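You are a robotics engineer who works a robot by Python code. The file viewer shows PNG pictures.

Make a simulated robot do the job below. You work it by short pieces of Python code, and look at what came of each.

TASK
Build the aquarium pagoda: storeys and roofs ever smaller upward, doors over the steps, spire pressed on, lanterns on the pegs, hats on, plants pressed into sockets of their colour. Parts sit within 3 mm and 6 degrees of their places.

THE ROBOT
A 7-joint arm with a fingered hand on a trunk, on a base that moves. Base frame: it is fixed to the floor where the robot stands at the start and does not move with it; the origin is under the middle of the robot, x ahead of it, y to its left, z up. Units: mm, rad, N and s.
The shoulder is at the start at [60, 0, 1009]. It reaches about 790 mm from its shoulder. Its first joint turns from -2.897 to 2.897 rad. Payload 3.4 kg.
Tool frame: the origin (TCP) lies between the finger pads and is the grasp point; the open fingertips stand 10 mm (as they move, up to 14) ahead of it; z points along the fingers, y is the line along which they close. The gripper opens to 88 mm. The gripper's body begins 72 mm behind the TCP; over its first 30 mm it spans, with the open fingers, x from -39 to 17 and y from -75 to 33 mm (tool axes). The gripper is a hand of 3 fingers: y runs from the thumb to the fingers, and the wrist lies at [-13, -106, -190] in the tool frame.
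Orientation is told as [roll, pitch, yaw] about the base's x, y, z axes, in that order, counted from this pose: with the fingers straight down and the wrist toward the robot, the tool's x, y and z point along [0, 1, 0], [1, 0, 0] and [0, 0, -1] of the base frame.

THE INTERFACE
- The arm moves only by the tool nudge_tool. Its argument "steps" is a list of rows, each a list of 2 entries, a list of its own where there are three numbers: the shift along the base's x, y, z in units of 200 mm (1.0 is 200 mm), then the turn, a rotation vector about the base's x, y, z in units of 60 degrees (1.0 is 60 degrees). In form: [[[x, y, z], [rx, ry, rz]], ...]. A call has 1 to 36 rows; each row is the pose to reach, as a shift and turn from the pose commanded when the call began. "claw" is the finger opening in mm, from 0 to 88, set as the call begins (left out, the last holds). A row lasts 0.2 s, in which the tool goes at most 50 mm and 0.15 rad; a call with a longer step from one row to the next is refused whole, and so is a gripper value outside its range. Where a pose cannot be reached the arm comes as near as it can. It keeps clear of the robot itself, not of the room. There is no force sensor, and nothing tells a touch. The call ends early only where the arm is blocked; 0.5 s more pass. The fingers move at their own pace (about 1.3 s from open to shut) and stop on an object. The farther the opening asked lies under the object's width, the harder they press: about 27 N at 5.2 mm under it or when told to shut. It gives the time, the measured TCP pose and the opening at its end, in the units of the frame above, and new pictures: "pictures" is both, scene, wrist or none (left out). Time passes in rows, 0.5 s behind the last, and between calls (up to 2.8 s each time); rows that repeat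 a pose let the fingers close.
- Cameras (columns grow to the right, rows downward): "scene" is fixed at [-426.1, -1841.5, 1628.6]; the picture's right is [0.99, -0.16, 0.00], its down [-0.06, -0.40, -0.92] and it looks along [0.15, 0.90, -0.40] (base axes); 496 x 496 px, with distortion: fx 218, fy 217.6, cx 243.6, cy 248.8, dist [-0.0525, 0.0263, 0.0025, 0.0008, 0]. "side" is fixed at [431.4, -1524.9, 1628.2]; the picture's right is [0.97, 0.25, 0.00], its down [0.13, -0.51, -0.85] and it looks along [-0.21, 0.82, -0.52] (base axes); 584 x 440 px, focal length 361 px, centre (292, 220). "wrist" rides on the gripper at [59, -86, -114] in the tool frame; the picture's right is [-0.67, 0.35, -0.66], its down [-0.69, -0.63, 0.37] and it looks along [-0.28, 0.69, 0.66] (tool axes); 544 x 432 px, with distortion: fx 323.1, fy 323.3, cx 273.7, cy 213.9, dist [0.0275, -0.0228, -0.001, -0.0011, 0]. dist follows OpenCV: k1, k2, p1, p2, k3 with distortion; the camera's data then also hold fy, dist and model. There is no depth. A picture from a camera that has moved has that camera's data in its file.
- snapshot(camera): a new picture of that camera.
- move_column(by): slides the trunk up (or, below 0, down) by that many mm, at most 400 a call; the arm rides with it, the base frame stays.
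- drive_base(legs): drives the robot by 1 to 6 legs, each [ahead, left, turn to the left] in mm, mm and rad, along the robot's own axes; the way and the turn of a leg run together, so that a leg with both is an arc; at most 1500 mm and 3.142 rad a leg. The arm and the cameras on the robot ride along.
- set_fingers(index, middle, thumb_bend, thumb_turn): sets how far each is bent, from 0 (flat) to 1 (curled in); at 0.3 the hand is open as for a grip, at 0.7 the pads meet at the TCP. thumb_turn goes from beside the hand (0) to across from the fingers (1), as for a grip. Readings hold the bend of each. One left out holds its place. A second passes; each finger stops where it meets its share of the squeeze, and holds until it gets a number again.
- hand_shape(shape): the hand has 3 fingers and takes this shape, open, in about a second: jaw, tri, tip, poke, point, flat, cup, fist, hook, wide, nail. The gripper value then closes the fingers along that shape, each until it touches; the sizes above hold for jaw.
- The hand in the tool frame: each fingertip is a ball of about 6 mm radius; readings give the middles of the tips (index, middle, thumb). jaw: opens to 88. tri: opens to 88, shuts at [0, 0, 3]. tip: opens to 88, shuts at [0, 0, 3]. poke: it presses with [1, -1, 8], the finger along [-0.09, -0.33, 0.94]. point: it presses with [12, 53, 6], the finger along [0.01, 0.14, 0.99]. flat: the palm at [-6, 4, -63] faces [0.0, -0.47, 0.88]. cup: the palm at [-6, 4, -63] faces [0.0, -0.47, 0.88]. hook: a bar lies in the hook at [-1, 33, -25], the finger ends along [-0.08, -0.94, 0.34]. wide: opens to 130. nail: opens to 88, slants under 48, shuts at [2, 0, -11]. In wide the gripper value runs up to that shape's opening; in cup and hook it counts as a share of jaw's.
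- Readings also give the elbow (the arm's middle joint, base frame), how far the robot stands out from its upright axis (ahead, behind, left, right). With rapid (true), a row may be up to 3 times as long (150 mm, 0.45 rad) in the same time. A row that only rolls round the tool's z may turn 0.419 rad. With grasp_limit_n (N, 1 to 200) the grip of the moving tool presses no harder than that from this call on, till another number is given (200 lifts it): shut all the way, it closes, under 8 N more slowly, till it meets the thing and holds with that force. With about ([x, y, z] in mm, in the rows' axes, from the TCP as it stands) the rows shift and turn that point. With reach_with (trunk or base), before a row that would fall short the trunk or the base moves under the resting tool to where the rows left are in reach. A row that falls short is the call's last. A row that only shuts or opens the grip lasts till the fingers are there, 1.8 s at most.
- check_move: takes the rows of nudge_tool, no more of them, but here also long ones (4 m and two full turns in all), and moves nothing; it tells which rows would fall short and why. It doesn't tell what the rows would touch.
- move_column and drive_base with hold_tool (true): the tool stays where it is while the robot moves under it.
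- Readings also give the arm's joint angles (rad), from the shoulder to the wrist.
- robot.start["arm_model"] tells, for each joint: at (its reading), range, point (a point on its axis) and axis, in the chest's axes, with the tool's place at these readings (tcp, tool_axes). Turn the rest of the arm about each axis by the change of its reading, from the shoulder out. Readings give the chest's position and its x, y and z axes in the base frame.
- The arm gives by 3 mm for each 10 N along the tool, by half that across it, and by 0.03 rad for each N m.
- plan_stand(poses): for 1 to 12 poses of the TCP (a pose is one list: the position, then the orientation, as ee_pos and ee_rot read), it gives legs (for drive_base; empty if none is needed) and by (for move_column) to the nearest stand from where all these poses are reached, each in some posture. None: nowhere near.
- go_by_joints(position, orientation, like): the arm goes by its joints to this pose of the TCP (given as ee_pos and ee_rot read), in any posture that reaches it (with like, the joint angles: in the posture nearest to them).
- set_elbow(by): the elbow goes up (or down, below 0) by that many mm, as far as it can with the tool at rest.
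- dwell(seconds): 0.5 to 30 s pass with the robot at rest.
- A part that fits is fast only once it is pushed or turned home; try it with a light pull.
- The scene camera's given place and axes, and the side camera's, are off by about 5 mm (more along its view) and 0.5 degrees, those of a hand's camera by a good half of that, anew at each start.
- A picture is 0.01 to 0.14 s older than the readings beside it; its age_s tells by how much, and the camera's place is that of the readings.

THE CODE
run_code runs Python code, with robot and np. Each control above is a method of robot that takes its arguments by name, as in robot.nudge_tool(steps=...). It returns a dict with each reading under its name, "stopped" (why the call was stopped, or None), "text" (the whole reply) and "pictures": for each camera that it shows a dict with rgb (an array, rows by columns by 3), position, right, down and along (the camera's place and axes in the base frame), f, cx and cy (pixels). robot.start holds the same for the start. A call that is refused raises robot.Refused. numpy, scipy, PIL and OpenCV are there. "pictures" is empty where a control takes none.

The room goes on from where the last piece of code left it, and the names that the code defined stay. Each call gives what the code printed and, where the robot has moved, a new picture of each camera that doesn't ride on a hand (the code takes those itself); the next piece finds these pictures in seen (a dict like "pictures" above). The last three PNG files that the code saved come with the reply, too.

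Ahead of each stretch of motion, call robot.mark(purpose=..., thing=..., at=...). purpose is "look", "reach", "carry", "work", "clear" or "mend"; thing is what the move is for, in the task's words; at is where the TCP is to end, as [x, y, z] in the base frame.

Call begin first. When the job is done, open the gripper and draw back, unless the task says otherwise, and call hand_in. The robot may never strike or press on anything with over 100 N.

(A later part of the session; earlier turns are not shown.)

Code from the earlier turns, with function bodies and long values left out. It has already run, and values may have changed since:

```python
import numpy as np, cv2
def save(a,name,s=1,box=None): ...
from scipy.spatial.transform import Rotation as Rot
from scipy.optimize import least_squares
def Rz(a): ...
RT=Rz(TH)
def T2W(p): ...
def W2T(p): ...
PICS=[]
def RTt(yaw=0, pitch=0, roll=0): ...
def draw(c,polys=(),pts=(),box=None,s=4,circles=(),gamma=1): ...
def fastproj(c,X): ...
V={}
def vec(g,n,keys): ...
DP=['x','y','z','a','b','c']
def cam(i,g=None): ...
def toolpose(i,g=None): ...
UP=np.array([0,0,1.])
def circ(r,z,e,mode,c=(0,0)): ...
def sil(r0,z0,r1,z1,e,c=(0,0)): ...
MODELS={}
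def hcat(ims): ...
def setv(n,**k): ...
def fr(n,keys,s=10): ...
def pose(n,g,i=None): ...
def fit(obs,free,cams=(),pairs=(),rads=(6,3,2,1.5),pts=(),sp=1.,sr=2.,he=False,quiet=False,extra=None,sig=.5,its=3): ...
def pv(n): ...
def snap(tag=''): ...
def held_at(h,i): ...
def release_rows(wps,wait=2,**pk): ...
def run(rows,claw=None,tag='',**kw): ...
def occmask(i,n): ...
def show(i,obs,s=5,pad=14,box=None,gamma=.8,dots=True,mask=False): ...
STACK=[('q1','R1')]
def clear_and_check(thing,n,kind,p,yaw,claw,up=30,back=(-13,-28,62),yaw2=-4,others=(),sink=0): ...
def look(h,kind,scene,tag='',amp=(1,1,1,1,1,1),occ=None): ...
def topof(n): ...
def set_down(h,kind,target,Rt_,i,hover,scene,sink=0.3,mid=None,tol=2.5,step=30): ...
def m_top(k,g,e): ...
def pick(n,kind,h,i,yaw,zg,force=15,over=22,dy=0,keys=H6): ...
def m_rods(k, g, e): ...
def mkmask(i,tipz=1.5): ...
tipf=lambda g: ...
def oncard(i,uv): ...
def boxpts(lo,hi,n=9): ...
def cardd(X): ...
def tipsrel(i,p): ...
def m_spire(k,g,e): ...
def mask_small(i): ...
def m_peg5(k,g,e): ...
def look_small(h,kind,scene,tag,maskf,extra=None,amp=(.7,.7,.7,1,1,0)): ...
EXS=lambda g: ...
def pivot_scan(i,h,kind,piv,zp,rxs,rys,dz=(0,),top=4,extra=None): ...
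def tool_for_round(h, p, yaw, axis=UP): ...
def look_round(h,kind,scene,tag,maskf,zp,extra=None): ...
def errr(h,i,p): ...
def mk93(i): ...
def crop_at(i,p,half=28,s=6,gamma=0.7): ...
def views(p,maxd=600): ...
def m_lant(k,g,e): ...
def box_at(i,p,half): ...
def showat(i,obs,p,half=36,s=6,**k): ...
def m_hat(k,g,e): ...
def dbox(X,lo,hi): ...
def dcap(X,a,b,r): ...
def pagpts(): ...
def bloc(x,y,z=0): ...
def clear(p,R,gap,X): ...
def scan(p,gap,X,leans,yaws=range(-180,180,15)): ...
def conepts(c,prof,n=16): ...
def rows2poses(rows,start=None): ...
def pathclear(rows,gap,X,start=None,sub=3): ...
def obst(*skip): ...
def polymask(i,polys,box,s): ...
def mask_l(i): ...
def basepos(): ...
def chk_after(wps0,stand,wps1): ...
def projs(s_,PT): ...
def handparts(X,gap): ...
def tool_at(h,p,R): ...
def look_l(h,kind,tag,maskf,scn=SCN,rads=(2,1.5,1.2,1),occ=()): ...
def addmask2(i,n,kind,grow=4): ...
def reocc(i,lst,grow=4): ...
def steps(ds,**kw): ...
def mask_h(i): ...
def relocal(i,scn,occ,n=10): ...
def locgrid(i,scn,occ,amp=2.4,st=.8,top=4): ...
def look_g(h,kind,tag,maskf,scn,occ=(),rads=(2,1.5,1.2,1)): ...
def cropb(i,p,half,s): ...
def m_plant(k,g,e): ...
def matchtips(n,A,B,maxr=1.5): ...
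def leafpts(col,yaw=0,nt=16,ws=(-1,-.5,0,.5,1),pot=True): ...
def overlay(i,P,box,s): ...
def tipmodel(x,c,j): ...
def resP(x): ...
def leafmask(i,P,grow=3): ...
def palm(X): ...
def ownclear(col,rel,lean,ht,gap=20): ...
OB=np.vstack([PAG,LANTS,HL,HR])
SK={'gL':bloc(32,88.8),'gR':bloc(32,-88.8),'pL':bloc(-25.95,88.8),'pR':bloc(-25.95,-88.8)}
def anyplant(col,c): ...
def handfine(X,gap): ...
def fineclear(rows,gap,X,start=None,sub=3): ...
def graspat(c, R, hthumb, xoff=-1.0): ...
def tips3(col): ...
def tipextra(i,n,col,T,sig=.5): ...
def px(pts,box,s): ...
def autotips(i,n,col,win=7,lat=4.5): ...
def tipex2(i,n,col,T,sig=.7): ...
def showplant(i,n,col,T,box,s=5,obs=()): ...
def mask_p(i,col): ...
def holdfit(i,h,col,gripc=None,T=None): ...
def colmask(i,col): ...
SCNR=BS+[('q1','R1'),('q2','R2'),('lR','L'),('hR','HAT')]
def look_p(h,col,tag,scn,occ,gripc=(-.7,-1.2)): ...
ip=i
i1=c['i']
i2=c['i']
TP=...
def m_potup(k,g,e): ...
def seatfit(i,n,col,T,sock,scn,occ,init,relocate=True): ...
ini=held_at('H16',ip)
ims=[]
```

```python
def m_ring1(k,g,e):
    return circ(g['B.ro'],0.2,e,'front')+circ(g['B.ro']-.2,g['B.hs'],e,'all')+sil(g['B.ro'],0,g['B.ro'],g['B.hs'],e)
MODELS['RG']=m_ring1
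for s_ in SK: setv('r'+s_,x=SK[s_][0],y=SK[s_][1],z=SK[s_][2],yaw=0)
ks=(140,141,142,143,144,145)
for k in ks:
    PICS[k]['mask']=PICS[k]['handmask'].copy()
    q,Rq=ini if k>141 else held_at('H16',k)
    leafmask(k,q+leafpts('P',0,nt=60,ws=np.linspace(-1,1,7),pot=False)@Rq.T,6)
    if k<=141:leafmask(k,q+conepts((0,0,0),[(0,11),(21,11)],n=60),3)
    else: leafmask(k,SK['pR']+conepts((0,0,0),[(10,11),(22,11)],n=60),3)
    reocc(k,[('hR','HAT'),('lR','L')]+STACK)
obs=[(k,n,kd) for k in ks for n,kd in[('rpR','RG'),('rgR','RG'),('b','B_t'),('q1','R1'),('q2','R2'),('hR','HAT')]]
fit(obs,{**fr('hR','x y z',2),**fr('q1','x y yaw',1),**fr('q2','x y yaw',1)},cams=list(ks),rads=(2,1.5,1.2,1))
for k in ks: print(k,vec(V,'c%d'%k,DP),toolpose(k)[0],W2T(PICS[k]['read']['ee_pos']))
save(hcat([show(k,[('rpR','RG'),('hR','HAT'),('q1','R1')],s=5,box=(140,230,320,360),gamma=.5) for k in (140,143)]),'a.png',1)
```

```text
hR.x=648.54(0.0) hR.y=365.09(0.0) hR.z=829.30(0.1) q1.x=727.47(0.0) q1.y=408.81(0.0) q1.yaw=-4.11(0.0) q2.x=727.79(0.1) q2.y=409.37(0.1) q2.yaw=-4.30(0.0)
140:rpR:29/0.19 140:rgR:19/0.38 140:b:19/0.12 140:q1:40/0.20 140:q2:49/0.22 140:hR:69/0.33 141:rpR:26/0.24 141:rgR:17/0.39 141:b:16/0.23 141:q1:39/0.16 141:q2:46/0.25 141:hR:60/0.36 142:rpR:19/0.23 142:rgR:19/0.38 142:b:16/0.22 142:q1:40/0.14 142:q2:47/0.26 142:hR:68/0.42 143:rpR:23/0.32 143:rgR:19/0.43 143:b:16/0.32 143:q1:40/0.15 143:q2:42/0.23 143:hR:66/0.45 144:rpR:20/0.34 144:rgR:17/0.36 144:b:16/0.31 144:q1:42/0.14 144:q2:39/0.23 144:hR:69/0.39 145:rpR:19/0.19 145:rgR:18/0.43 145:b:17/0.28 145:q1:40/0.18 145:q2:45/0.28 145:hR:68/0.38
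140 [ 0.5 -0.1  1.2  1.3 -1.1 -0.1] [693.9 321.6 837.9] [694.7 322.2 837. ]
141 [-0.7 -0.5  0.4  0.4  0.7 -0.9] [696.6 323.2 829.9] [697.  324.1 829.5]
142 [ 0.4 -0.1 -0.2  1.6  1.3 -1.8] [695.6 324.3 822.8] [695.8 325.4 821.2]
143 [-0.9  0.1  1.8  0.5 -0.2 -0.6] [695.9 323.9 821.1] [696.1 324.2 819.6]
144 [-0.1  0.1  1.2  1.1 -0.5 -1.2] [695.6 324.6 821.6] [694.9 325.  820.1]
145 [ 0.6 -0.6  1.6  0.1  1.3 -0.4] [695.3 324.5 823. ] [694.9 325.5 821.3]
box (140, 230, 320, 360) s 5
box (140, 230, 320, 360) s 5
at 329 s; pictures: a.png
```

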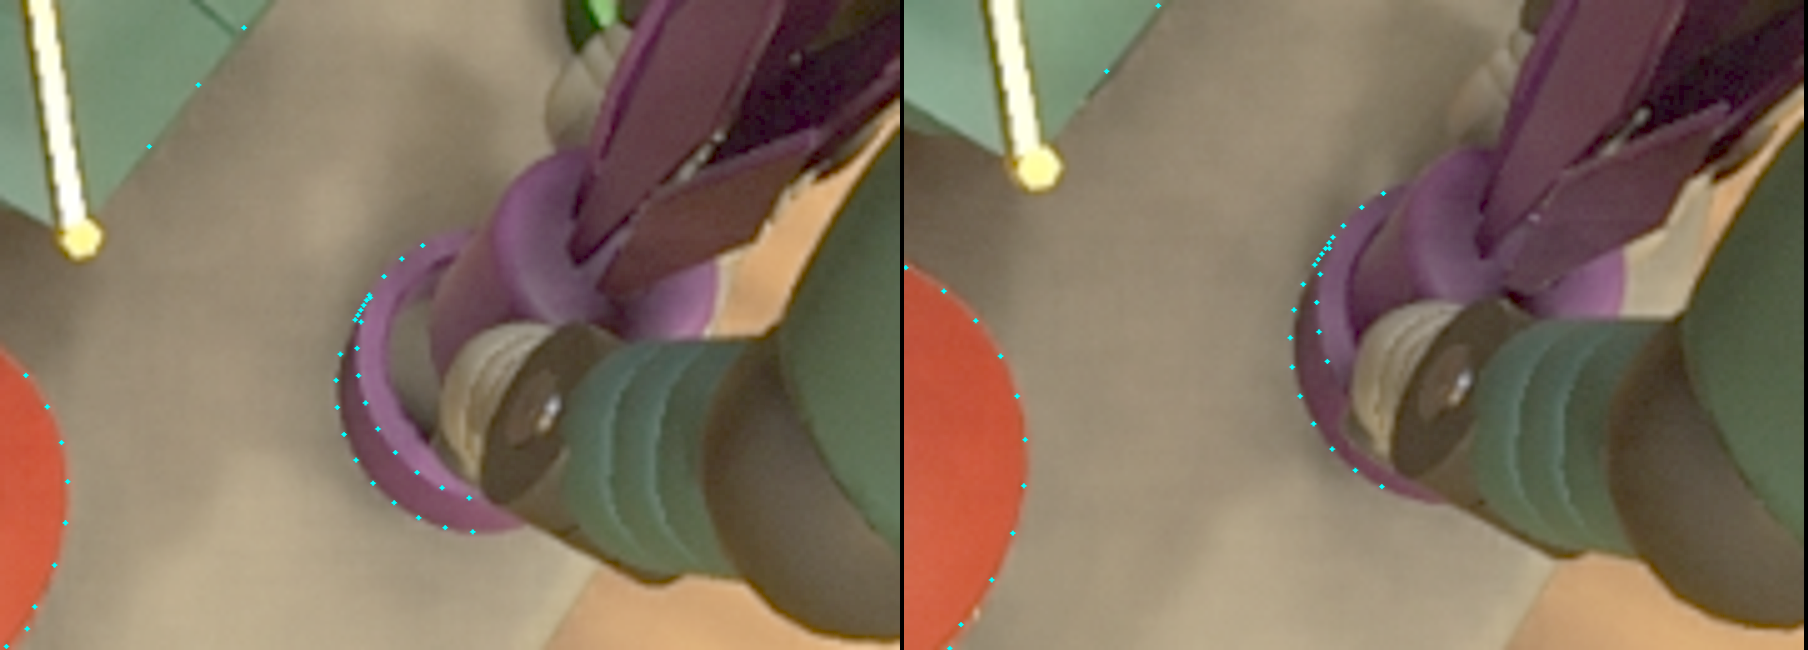

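```python
for k in (142,143,144,145):
    tp_,Rt_=toolpose(k);B=tp_+np.array(PICS[k]['read']['fingertips'])@Rt_.T-SK['pR']
    rad=np.hypot(B[:,0],B[:,1]);d=np.hypot(np.maximum(rad-14.7,0),B[:,2]-8.44)-6
    print(k,'radial',rad.round(1),'height',B[:,2].round(1),'gap to ring',d.round(1))
for k,pts in TP.items():
    seatfit(k,'sR','P',dict(enumerate(px(pts,(205,165),4))),SK['pR'],SCNR,[],ini,relocate=False)
print(PICS[143]['read'])
```

```text
142 radial [15.6 16.3 15.3] height [21.6 17.1 21.5] gap to ring [7.2 2.8 7.1]
143 radial [15.7 15.  13.4] height [20.1 15.5 19.7] gap to ring [5.7 1.  5.2]
144 radial [15.7 14.4 16. ] height [20.5 15.9 19.4] gap to ring [6.1 1.5 5. ]
145 radial [15.7 15.1 16.2] height [21.8 17.4 21.6] gap to ring [7.4 2.9 7.3]
143 plant - socket [0.1 0.3 1.6] lean [ 1.9 -0.3] tip rms 0.48 tcp z 21.5
144 plant - socket [0.  0.2 1.9] lean [0.3 0.3] tip rms 0.48 tcp z 22.0
145 plant - socket [-0.3  0.1  2.6] lean [2.  1.2] tip rms 0.56 tcp z 23.4
{'stopped': None, 'time_s': 327.2, 'ee_pos': [742.5, 195.8, 819.6], 'ee_rot': [0.341, -0.002, -0.25], 'finger_gap': 15.6, 'shape': 'jaw', 'bend': [0.64, 0.64, 0.62, 1.0], 'fingertips': [[6.0, 13.2, 3.7], [-8.9, 12.6, 3.3], [-0.4, -14.1, 1.8]], 'joint angles': [-2.841, -1.033, -1.983, 1.859, 1.189, -0.826, -1.108], 'elbow': [478.2, -93.2, 1128.2], "joints allow a turn about the tool's z of": [0.349, -2.094], 'trunk travel left (down, up)': [-480.0, 110.0], 'robot x, y, heading': [202.8, -13.1, -0.175], 'stands out': [543.0, 279.0, 333.0, 279.0], 'chest position': [200.4, -5.8, 1006.6], 'chest axes': [[0.985, -0.1725, 0.0008], [0.1725, 0.985, -0.0001], [-0.0008, 0.0003, 1.0]]}
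at 329 s; pictures: none, as the robot has not moved
```

```python
Rp2=RTt(-4,0,9);tp2=graspat(SK['pR'],Rp2,24.2)
st=toolpose(145);PLR=SK['pR']+[0,0,1.6]+leafpts('P',V['sR.yaw'])
rows=release_rows([(tp2,Rp2)],wait=1,start=st,n=2)
m=pathclear(rows,29,OB,start=st);m2=fineclear(rows,29,PLR,start=st)
r=robot.check_move(steps=rows);print(r['text'])
robot.mark(purpose='work',thing='purple plant',at=T2W(tp2).tolist())
if m[0]>10 and m2[0]>1.5 and 'every row' in r['text']:
    run(rows,claw=29)
    c=snap('purple1 free');i=c['i']
    save(draw(c,box=(190,165,380,350),s=5,gamma=.5),'a.png',1)
```

```text
clearance 20t 19t 19t
fine clearance 2t 2t 2t
every row is in reach
fingertips at the last pose, as now bent (base frame): [[757.0, 198.0, 823.0], [753.0, 185.0, 821.0], [726.0, 201.0, 824.0]]
t 331.0 tcpT [695.6 325.  825.5] rpyT(deg) [ 9.1  0.2 -3.7] gap 29.6 baseT [201.9  23. ] 0.2 q [-2.859, -1.281, -1.754, 1.756, 1.152, -1.213, -1.4] elbowT [ 513.1   -8.  1075. ] chest z 1005.1
pic 146
at 331 s; pictures: scene, side, a.png
```

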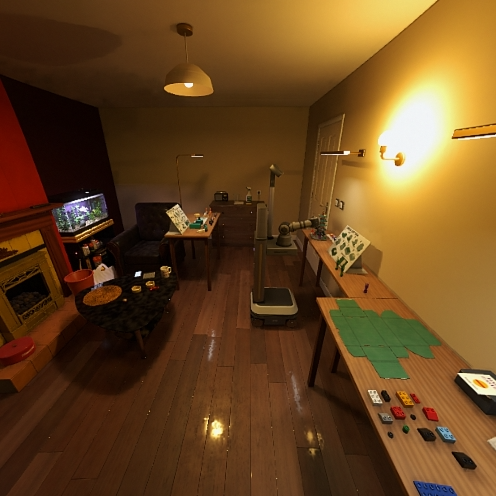

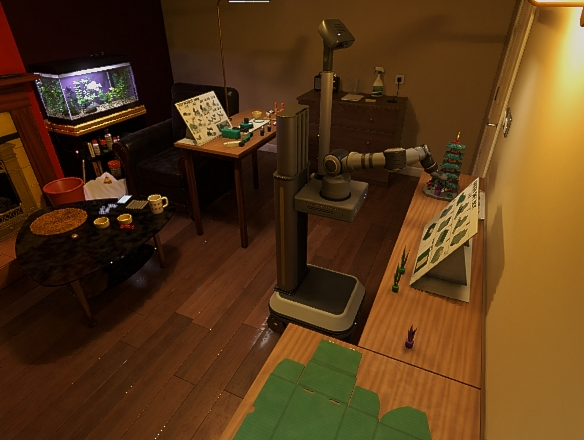

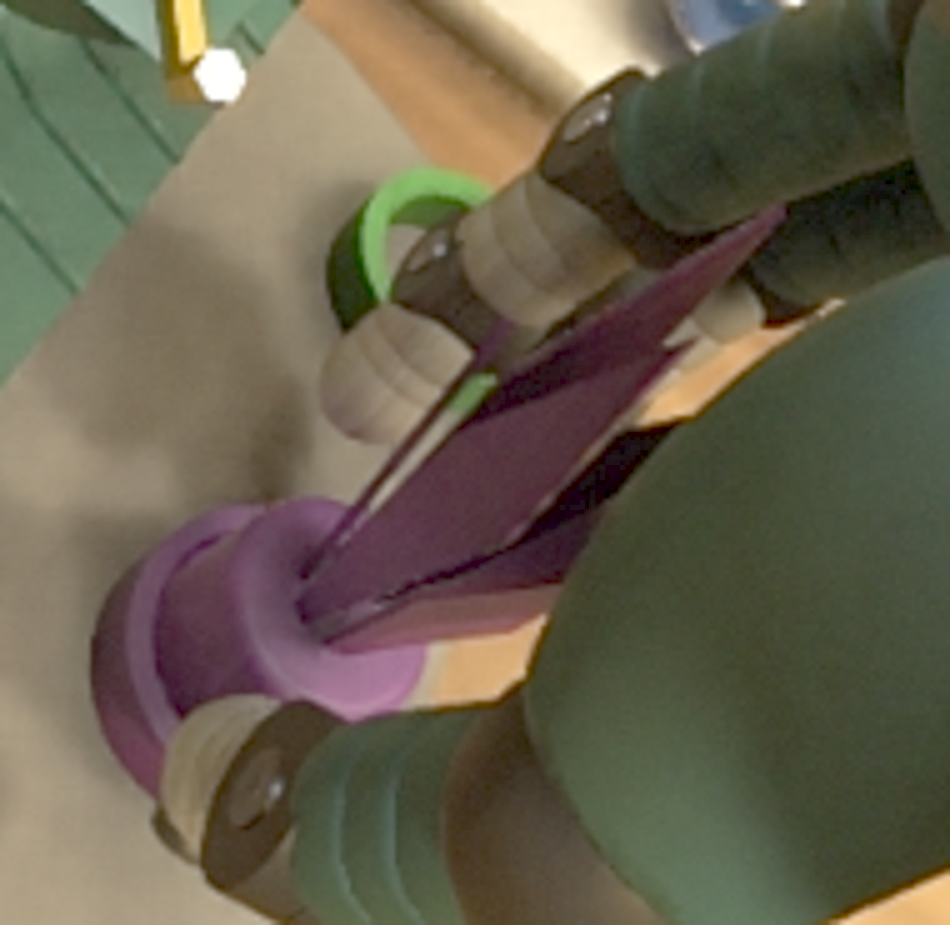

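```python
SCNR=[('rpR','RG'),('rgR','RG'),('b','B_t'),('q1','R1'),('q2','R2'),('hR','HAT')]
T=dict(zip((1,0,2),px([(510,318),(785,205),(695,342)],(190,165),5)))
seatfit(i,'sR','P',T,SK['pR'],SCNR,[('hR','HAT'),('lR','L')],(SK['pR']+[0,0,1.6],Rz(np.radians(V['sR.yaw']))))
PICS[i]['occ']={}
save(showplant(i,'sR','P',T,(160,165,380,370),5,SCNR),'a.png',1)
tipsrel(i,SK['pR']);print(pv('sR'))
```

```text
loc [124, 115, 116, 124] [-0.9 -2.2  0.4  0.6 -2.9  0.7] 3.2s
146 plant - socket [-0.1  0.2  2.1] lean [-0.6  0.2] tip rms 0.6 tcp z 27.1
box (160, 165, 380, 370) s 5
tips rel. to the part (ahead,left,up) [[22.3, 6.4, 24.0], [22.4, -7.8, 22.6], [-20.1, 1.2, 24.7]] tcp [ 1.1  0.8 27.1]
sR.x=695.07 sR.y=323.74 sR.z=801.66 sR.rx=-0.17 sR.ry=-0.63 sR.yaw=15.64
at 331 s; pictures: a.png
```

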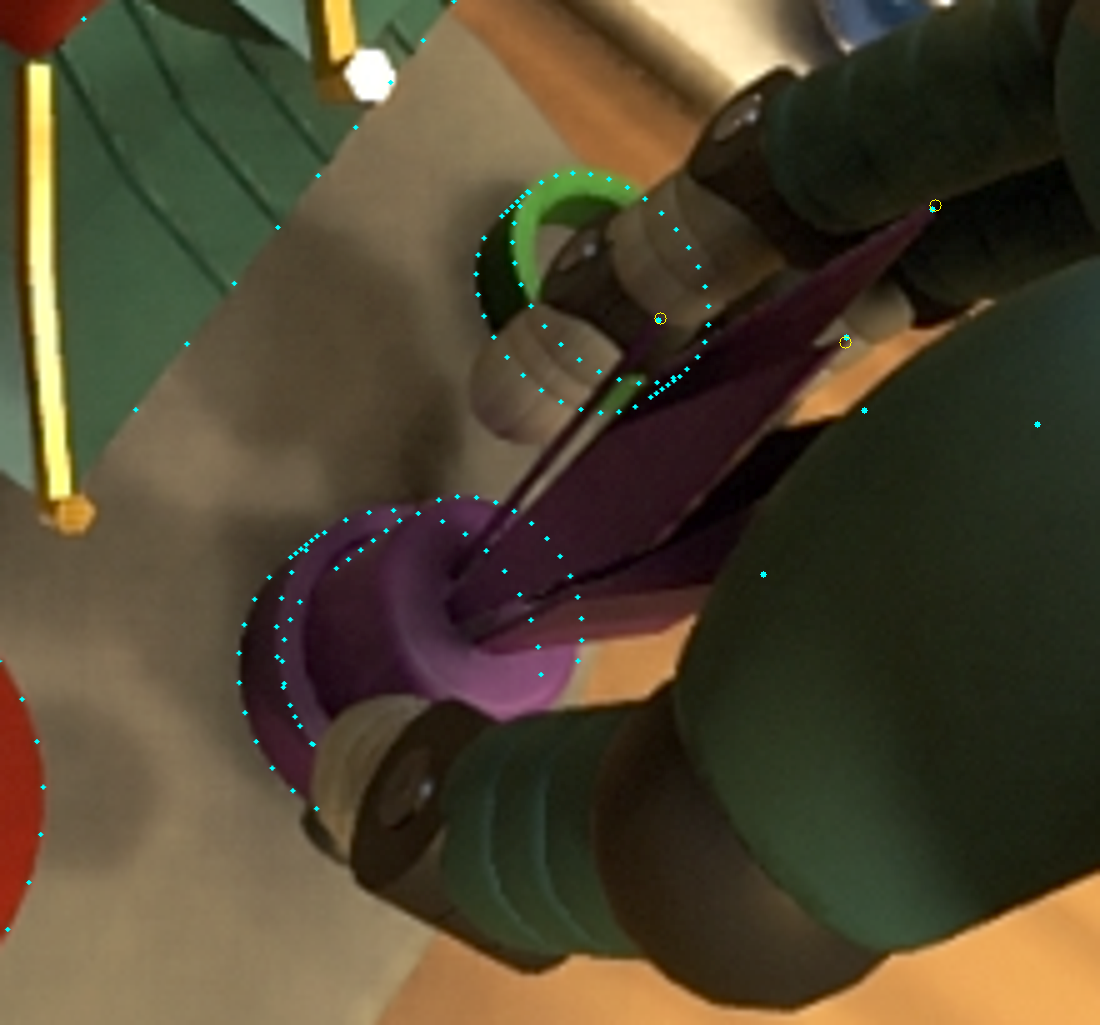

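```python
ds=[(-.8,0,0)]*3+[(-.8,0,-2),(-.8,.1,-4),(-.8,.2,-6),(-.8,.2,-6)]
r=robot.check_move(steps=[[(RT@np.array(d,float)/200).tolist(),[0,0,0]] for d in ds]);print(r['text'])
if 'every row' in r['text']:
    ifree=i
    steps(ds,claw=10,grasp_limit_n=12)
    c=snap('purple1 pressed2');i=c['i']
    save(hcat([draw(PICS[k],box=(190,165,380,350),s=5,gamma=.5) for k in(ifree,i)]),'a.png',1)
```

```text
every row is in reach
fingertips at the last pose, as now bent (base frame): [[763.0, 197.0, 817.0], [759.0, 183.0, 816.0], [721.0, 202.0, 818.0]]
t 333.1 tcpT [695.4 324.9 827.7] rpyT(deg) [ 9.3 -0.2 -3.7] gap 12.9 baseT [201.9  23. ] 0.2 q [-2.855, -1.302, -1.747, 1.761, 1.126, -1.223, -1.395] elbowT [ 512.6   -9.1 1071.2] chest z 1008.1
[[5.1, 10.3, 2.6], [-9.6, 12.1, 2.8], [1.3, -10.0, 1.0]]
pic 147
at 333 s; pictures: scene, side, a.png
```

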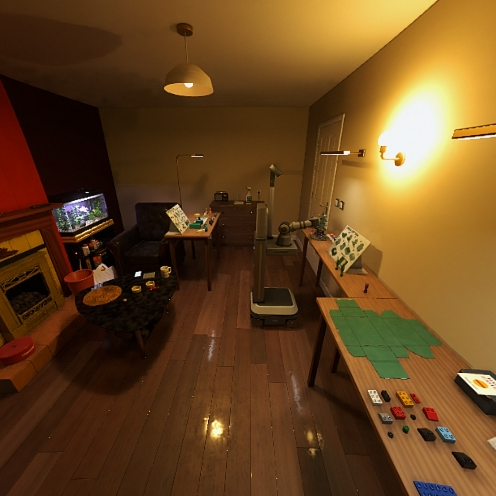

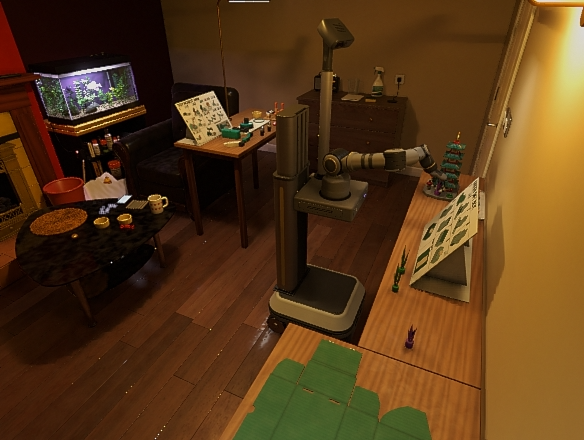

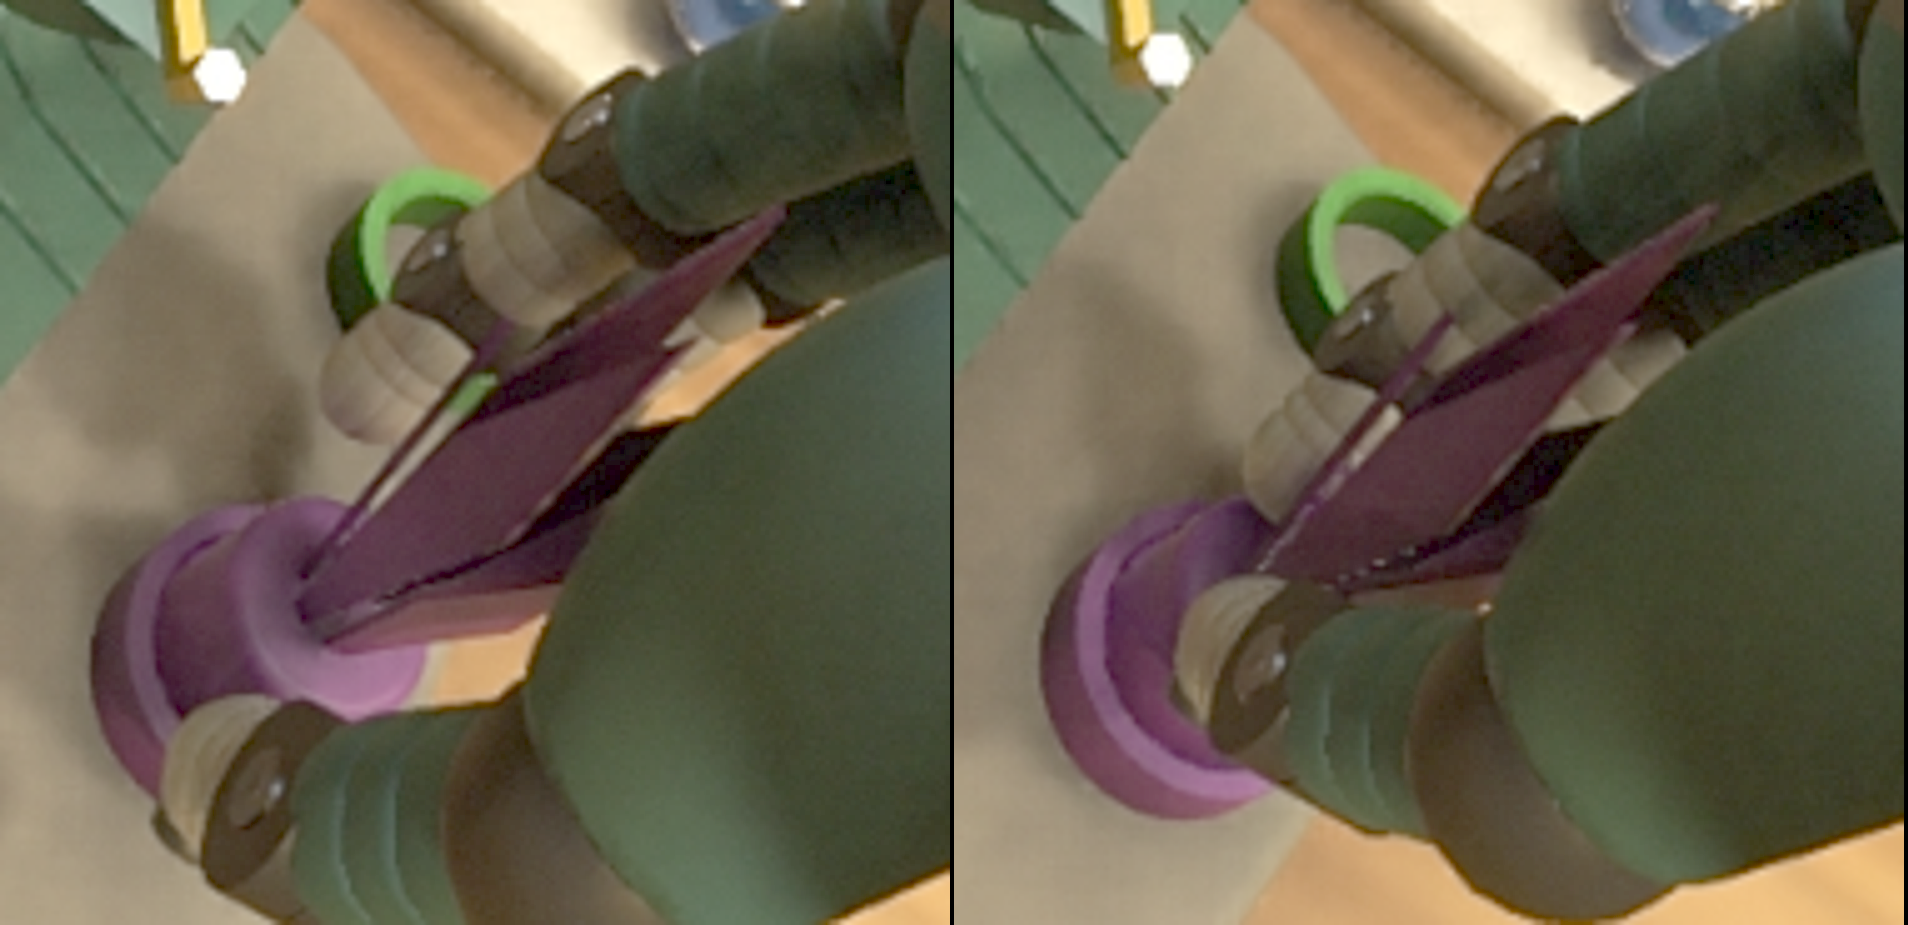

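```python
T=dict(zip((1,0,2),px([(1450-954,316),(1718-954,205),(1636-954,326)],(190,165),5)))
seatfit(i,'sR','P',T,SK['pR'],SCNR,[('hR','HAT'),('lR','L')],(SK['pR']+[0,0,0],Rz(np.radians(V['sR.yaw']))))
PICS[i]['occ']={}
save(showplant(i,'sR','P',T,(160,165,380,370),5,SCNR),'a.png',1)
tipsrel(i,SK['pR']);print(pv('sR'))
```

```text
loc [136, 140, 137, 136] [-0.2 -0.2  2.1  0.5  1.4 -0.5] 2.6s
147 plant - socket [0.2 0.  1.4] lean [-0.4 -0. ] tip rms 0.29 tcp z 28.4
box (160, 165, 380, 370) s 5
tips rel. to the part (ahead,left,up) [[10.2, 5.8, 26.7], [12.0, -8.7, 24.1], [-10.1, 1.8, 27.6]] tcp [-0.1  0.3 28.4]
sR.x=695.35 sR.y=323.62 sR.z=801.06 sR.rx=0.03 sR.ry=-0.43 sR.yaw=15.81
at 333 s; pictures: a.png
```

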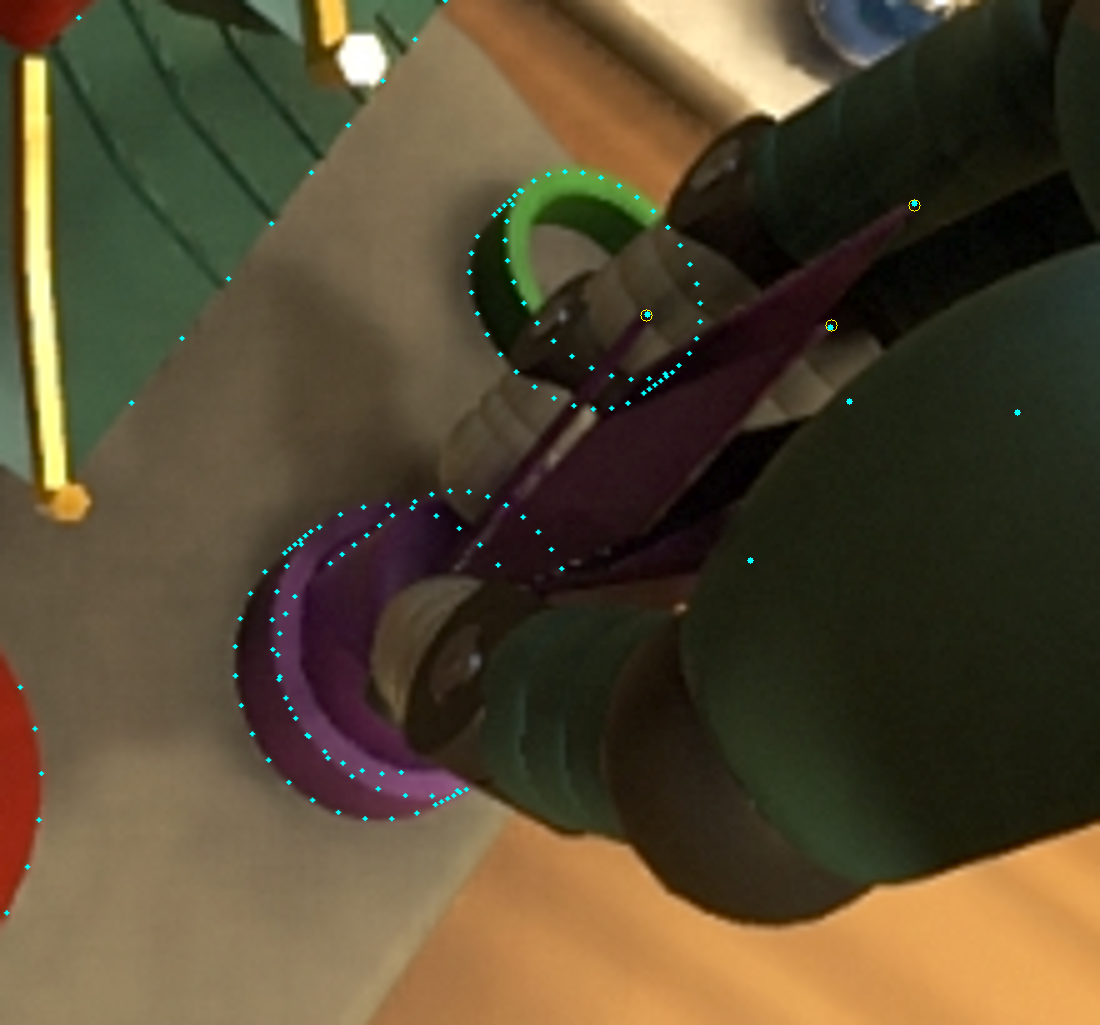

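```python
def rectify(i,c,half=24,s=18,gamma=.45):
    # view turned so that the vertical through c points up in the picture
    cc=cam(i);u0,u1=fastproj(cc,np.array([c,c+[0,0,10]]));tp_,Rt=toolpose(i);cp=tp_+Rt@np.array([59,-86,-114])
    w=(c-cp)/np.linalg.norm(c-cp);rt=np.cross(w,UP);rt/=np.linalg.norm(rt);up=np.cross(rt,w)
    a=np.arange(-half,half,1/s);X,Y=np.meshgrid(a,-a);P=c+X.reshape(-1,1)*rt+Y.reshape(-1,1)*up
    u=fastproj(cc,P).reshape(len(a),len(a),2).astype('f4')
    im=cv2.remap(PICS[i]['rgb'],u[...,0],u[...,1],cv2.INTER_CUBIC).astype(float)/255
    im=im**gamma;im=np.clip(im/np.percentile(im,99),0,1)
    print(i,'view from vertical %.1f'%np.degrees(np.arccos(-w[2])),'dist %.1f'%np.linalg.norm(c-cp))
    im=(im*255).astype('u1')
    for k in range(0,len(a),s*2): im[k,:12]=255;im[k,-12:]=255
    return im
save(hcat([rectify(k,SK['pR']+[0,0,12]) for k in (146,147)]),'a.png',1)
```

```text
146 view from vertical 34.5 dist 166.3
147 view from vertical 34.6 dist 167.8
at 333 s; pictures: a.png
```

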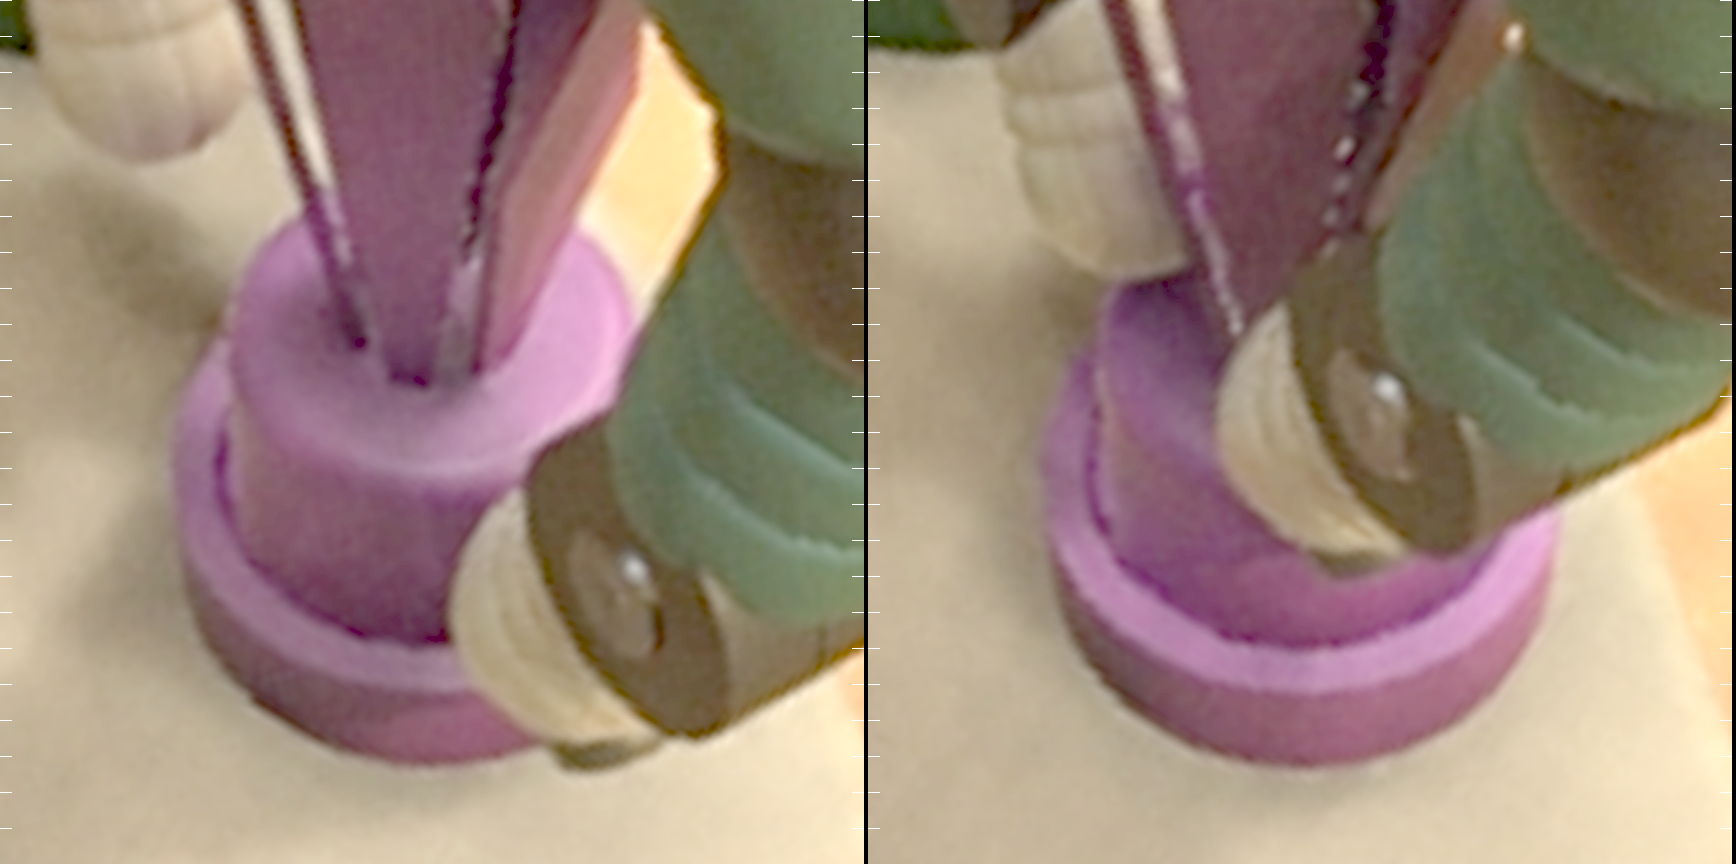

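```python
def tipz(i,col,T,sock,yaw0,free_lean=False):
    js=sorted(T);U=np.array([T[j] for j in js])
    def f(x):
        R=Rot.from_rotvec(np.radians([x[2],x[3],0])).as_matrix()@Rz(np.radians(x[1]))
        return np.r_[(fastproj(cam(i),sock+[0,0,x[0]]+tips3(col)[js]@R.T)-U).ravel()/.5,x[2:]/(5 if free_lean else .01)]
    r=least_squares(f,[1,yaw0,0,0]);C=np.linalg.inv(r.jac.T@r.jac);print(i,'z %.2f(%.2f) yaw %.1f rx %.1f ry %.1f'%(r.x[0],C[0,0]**.5,*r.x[1:]),'res',(r.fun[:-2]*.5).round(1))
T146=dict(zip((1,0,2),px([(510,318),(785,205),(695,342)],(190,165),5)))
for fl in(False,True):
    tipz(146,'P',T146,SK['pR'],15,fl);tipz(147,'P',T,SK['pR'],15,fl)
    for k,pts in TP.items(): tipz(k,'P',dict(enumerate(px(pts,(205,165),4))),SK['pR'],15,fl)
```

```text
146 z 1.42(0.14) yaw 16.2 rx 0.0 ry -0.0 res [-0.9  0.6 -0.2  0.6  0.9 -1.3]
147 z 1.18(0.14) yaw 16.0 rx 0.0 ry -0.0 res [-0.4 -0.7 -0.  -0.4 -0.4 -0.1]
143 z 3.46(0.09) yaw 7.8 rx -0.0 ry 0.0 res [ 2.1 -0.4  0.6 -0.   1.   1.5 -0.   3.3  1.8  1.8  1.5  0.3]
144 z 2.04(0.09) yaw 9.1 rx -0.0 ry 0.0 res [1.1 1.4 2.3 1.  1.9 0.9 1.2 2.3 1.8 1.9 1.1 0.8]
145 z 3.92(0.09) yaw 9.9 rx -0.1 ry 0.0 res [5.4 3.  4.2 2.1 5.8 4.8 3.8 5.1 5.8 6.  3.  3.9]
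146 z 3.66(0.63) yaw 16.1 rx -0.9 ry -1.9 res [ 0.3  0.  -0.4  0.3  0.1 -0.2]
147 z 0.85(0.65) yaw 15.6 rx 0.2 ry 0.2 res [-0.2 -0.   0.3 -0.2 -0.1  0.1]
143 z 1.37(0.36) yaw 7.8 rx 0.2 ry 2.1 res [ 0.2 -0.2  0.1 -0.1  0.7 -0.3 -0.4  1.  -0.3 -0.3 -0.5 -0. ]
144 z 1.96(0.37) yaw 9.1 rx -0.5 ry 0.3 res [-0.7  0.1  0.9  0.1 -0.  -0.7 -0.   0.9  0.   0.1 -0.  -0.3]
145 z 3.08(0.37) yaw 9.9 rx -1.4 ry 1.4 res [-0.3 -0.7  0.4 -0.4  0.2 -0.4  0.1  0.7  0.1  0.2 -0.9  0.7]
at 333 s; pictures: none, as the robot has not moved
```

```python
steps([(0,.1,-1.5),(0,.2,-3)])
c=snap('purple1 pressed3');i=c['i']
mask_p(i,'P');PICS[i]['mask']=PICS[i]['handmask'].copy();leafmask(i,SK['pR']+leafpts('P',16,nt=60,ws=np.linspace(-1,1,7),pot=False),5)
locgrid(i,SCNR,[('sR','PU'),('hR','HAT'),('lR','L')]);tipsrel(i,SK['pR'])
save(hcat([rectify(k,SK['pR']+[0,0,40],half=46,s=10) for k in (147,i)]),'a.png',1)
```

```text
t 334.0 tcpT [695.4 324.9 827.6] rpyT(deg) [ 9.4 -0.4 -3.8] gap 13.0 baseT [201.9  23. ] 0.2 q [-2.854, -1.319, -1.737, 1.761, 1.11, -1.234, -1.398] elbowT [ 513.2  -10.7 1067.2] chest z 1008.4
[[5.1, 10.3, 2.6], [-9.6, 12.1, 2.8], [1.3, -10.0, 1.0]]
pic 148
loc [132, 132, 136, 131] [-0.2 -0.3  2.   0.7  0.8 -0.4] 3.7s
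tips rel. to the part (ahead,left,up) [[10.2, 5.8, 26.6], [12.1, -8.7, 24.0], [-10.1, 1.8, 27.5]] tcp [-0.1  0.3 28.3]
147 view from vertical 40.9 dist 145.7
148 view from vertical 41.0 dist 145.6
at 334 s; pictures: scene, side, a.png
```

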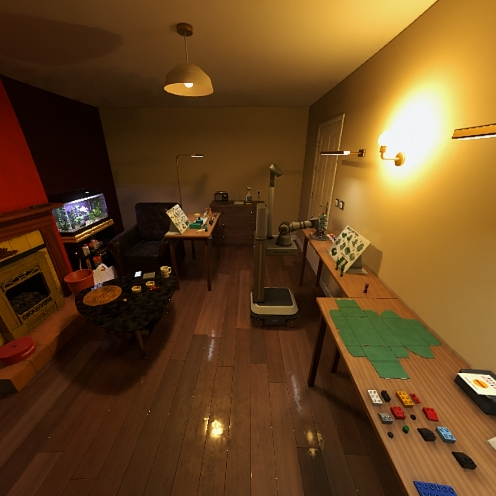

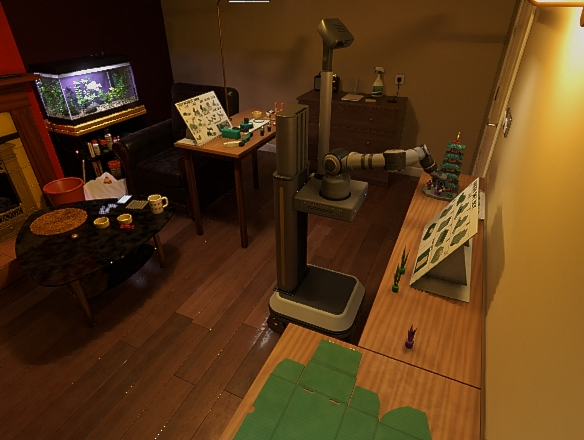

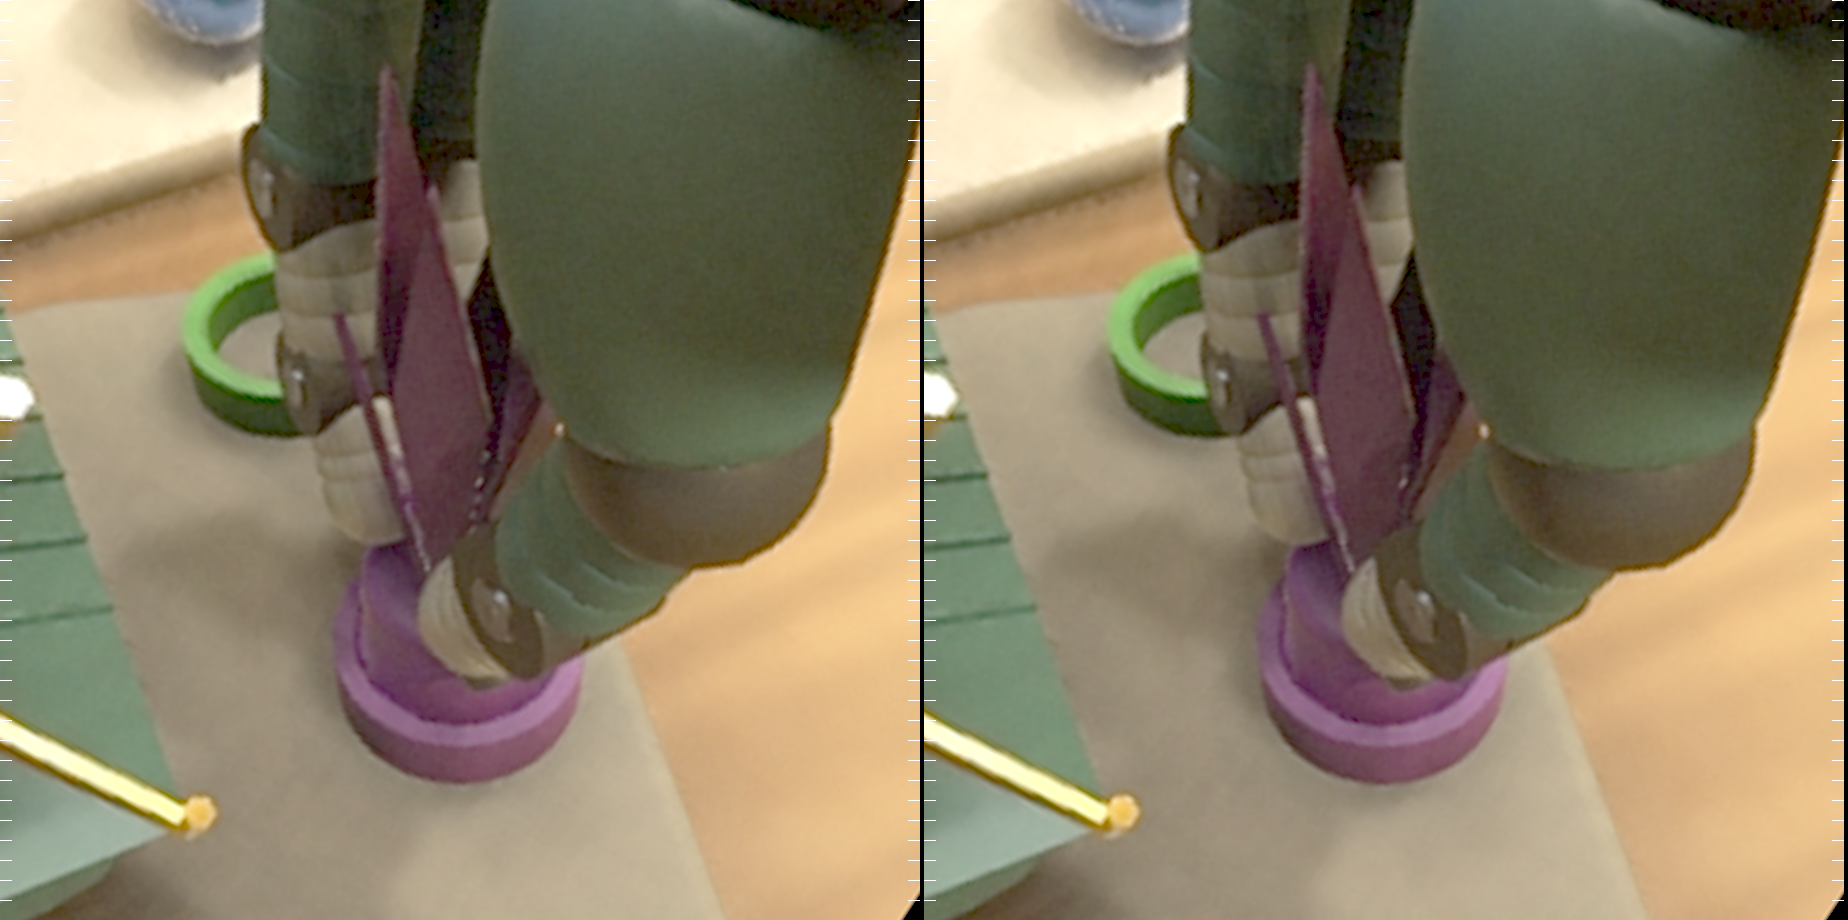

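```python
steps([(0,-.2,5),(0,-.4,9.3)])
steps([(0,0,0),(.3,0,-1),(.3,0,-1)],claw=30)
c=snap('purple1 released');i=c['i']
mask_p(i,'P');PICS[i]['mask']=PICS[i]['handmask'].copy();leafmask(i,SK['pR']+leafpts('P',16,nt=60,ws=np.linspace(-1,1,7),pot=False),5)
locgrid(i,SCNR,[('sR','PU'),('hR','HAT'),('lR','L')]);tipsrel(i,SK['pR'])
save(hcat([rectify(k,SK['pR']+[0,0,12]) for k in (146,i)]),'a.png',1)
save(hcat([rectify(k,SK['pR']+[0,0,40],half=46,s=10) for k in (146,i)]),'b.png',1)
```

```text
t 334.6 tcpT [695.5 324.8 827.9] rpyT(deg) [ 9.2  0.  -3.8] gap 12.4 baseT [201.9  23. ] 0.2 q [-2.854, -1.288, -1.745, 1.763, 1.143, -1.222, -1.4] elbowT [ 512.3  -10.4 1071.5] chest z 1003.9
[[5.1, 10.3, 2.6], [-9.6, 12.1, 2.8], [1.3, -10.0, 1.0]]
t 336.3 tcpT [693.8 323.9 826.8] rpyT(deg) [ 9.1  0.1 -3.8] gap 29.2 baseT [201.9  23. ] 0.2 q [-2.855, -1.279, -1.761, 1.765, 1.147, -1.208, -1.389] elbowT [ 507.5   -8.4 1075.6] chest z 1008.1
[[5.0, 20.5, 3.3], [-8.5, 21.0, 3.5], [-0.1, -20.8, 1.6]]
pic 149
loc [127, 129, 125, 120] [-0.4 -0.2  0.7  1.7  2.1 -0.2] 3.8s
tips rel. to the part (ahead,left,up) [[19.9, 5.3, 25.4], [20.4, -8.0, 23.1], [-21.4, -0.0, 26.4]] tcp [-0.6 -0.2 27.9]
146 view from vertical 34.5 dist 166.3
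149 view from vertical 34.5 dist 167.7
146 view from vertical 40.8 dist 144.1
149 view from vertical 40.7 dist 145.4
at 336 s; pictures: scene, side, a.png, b.png
```

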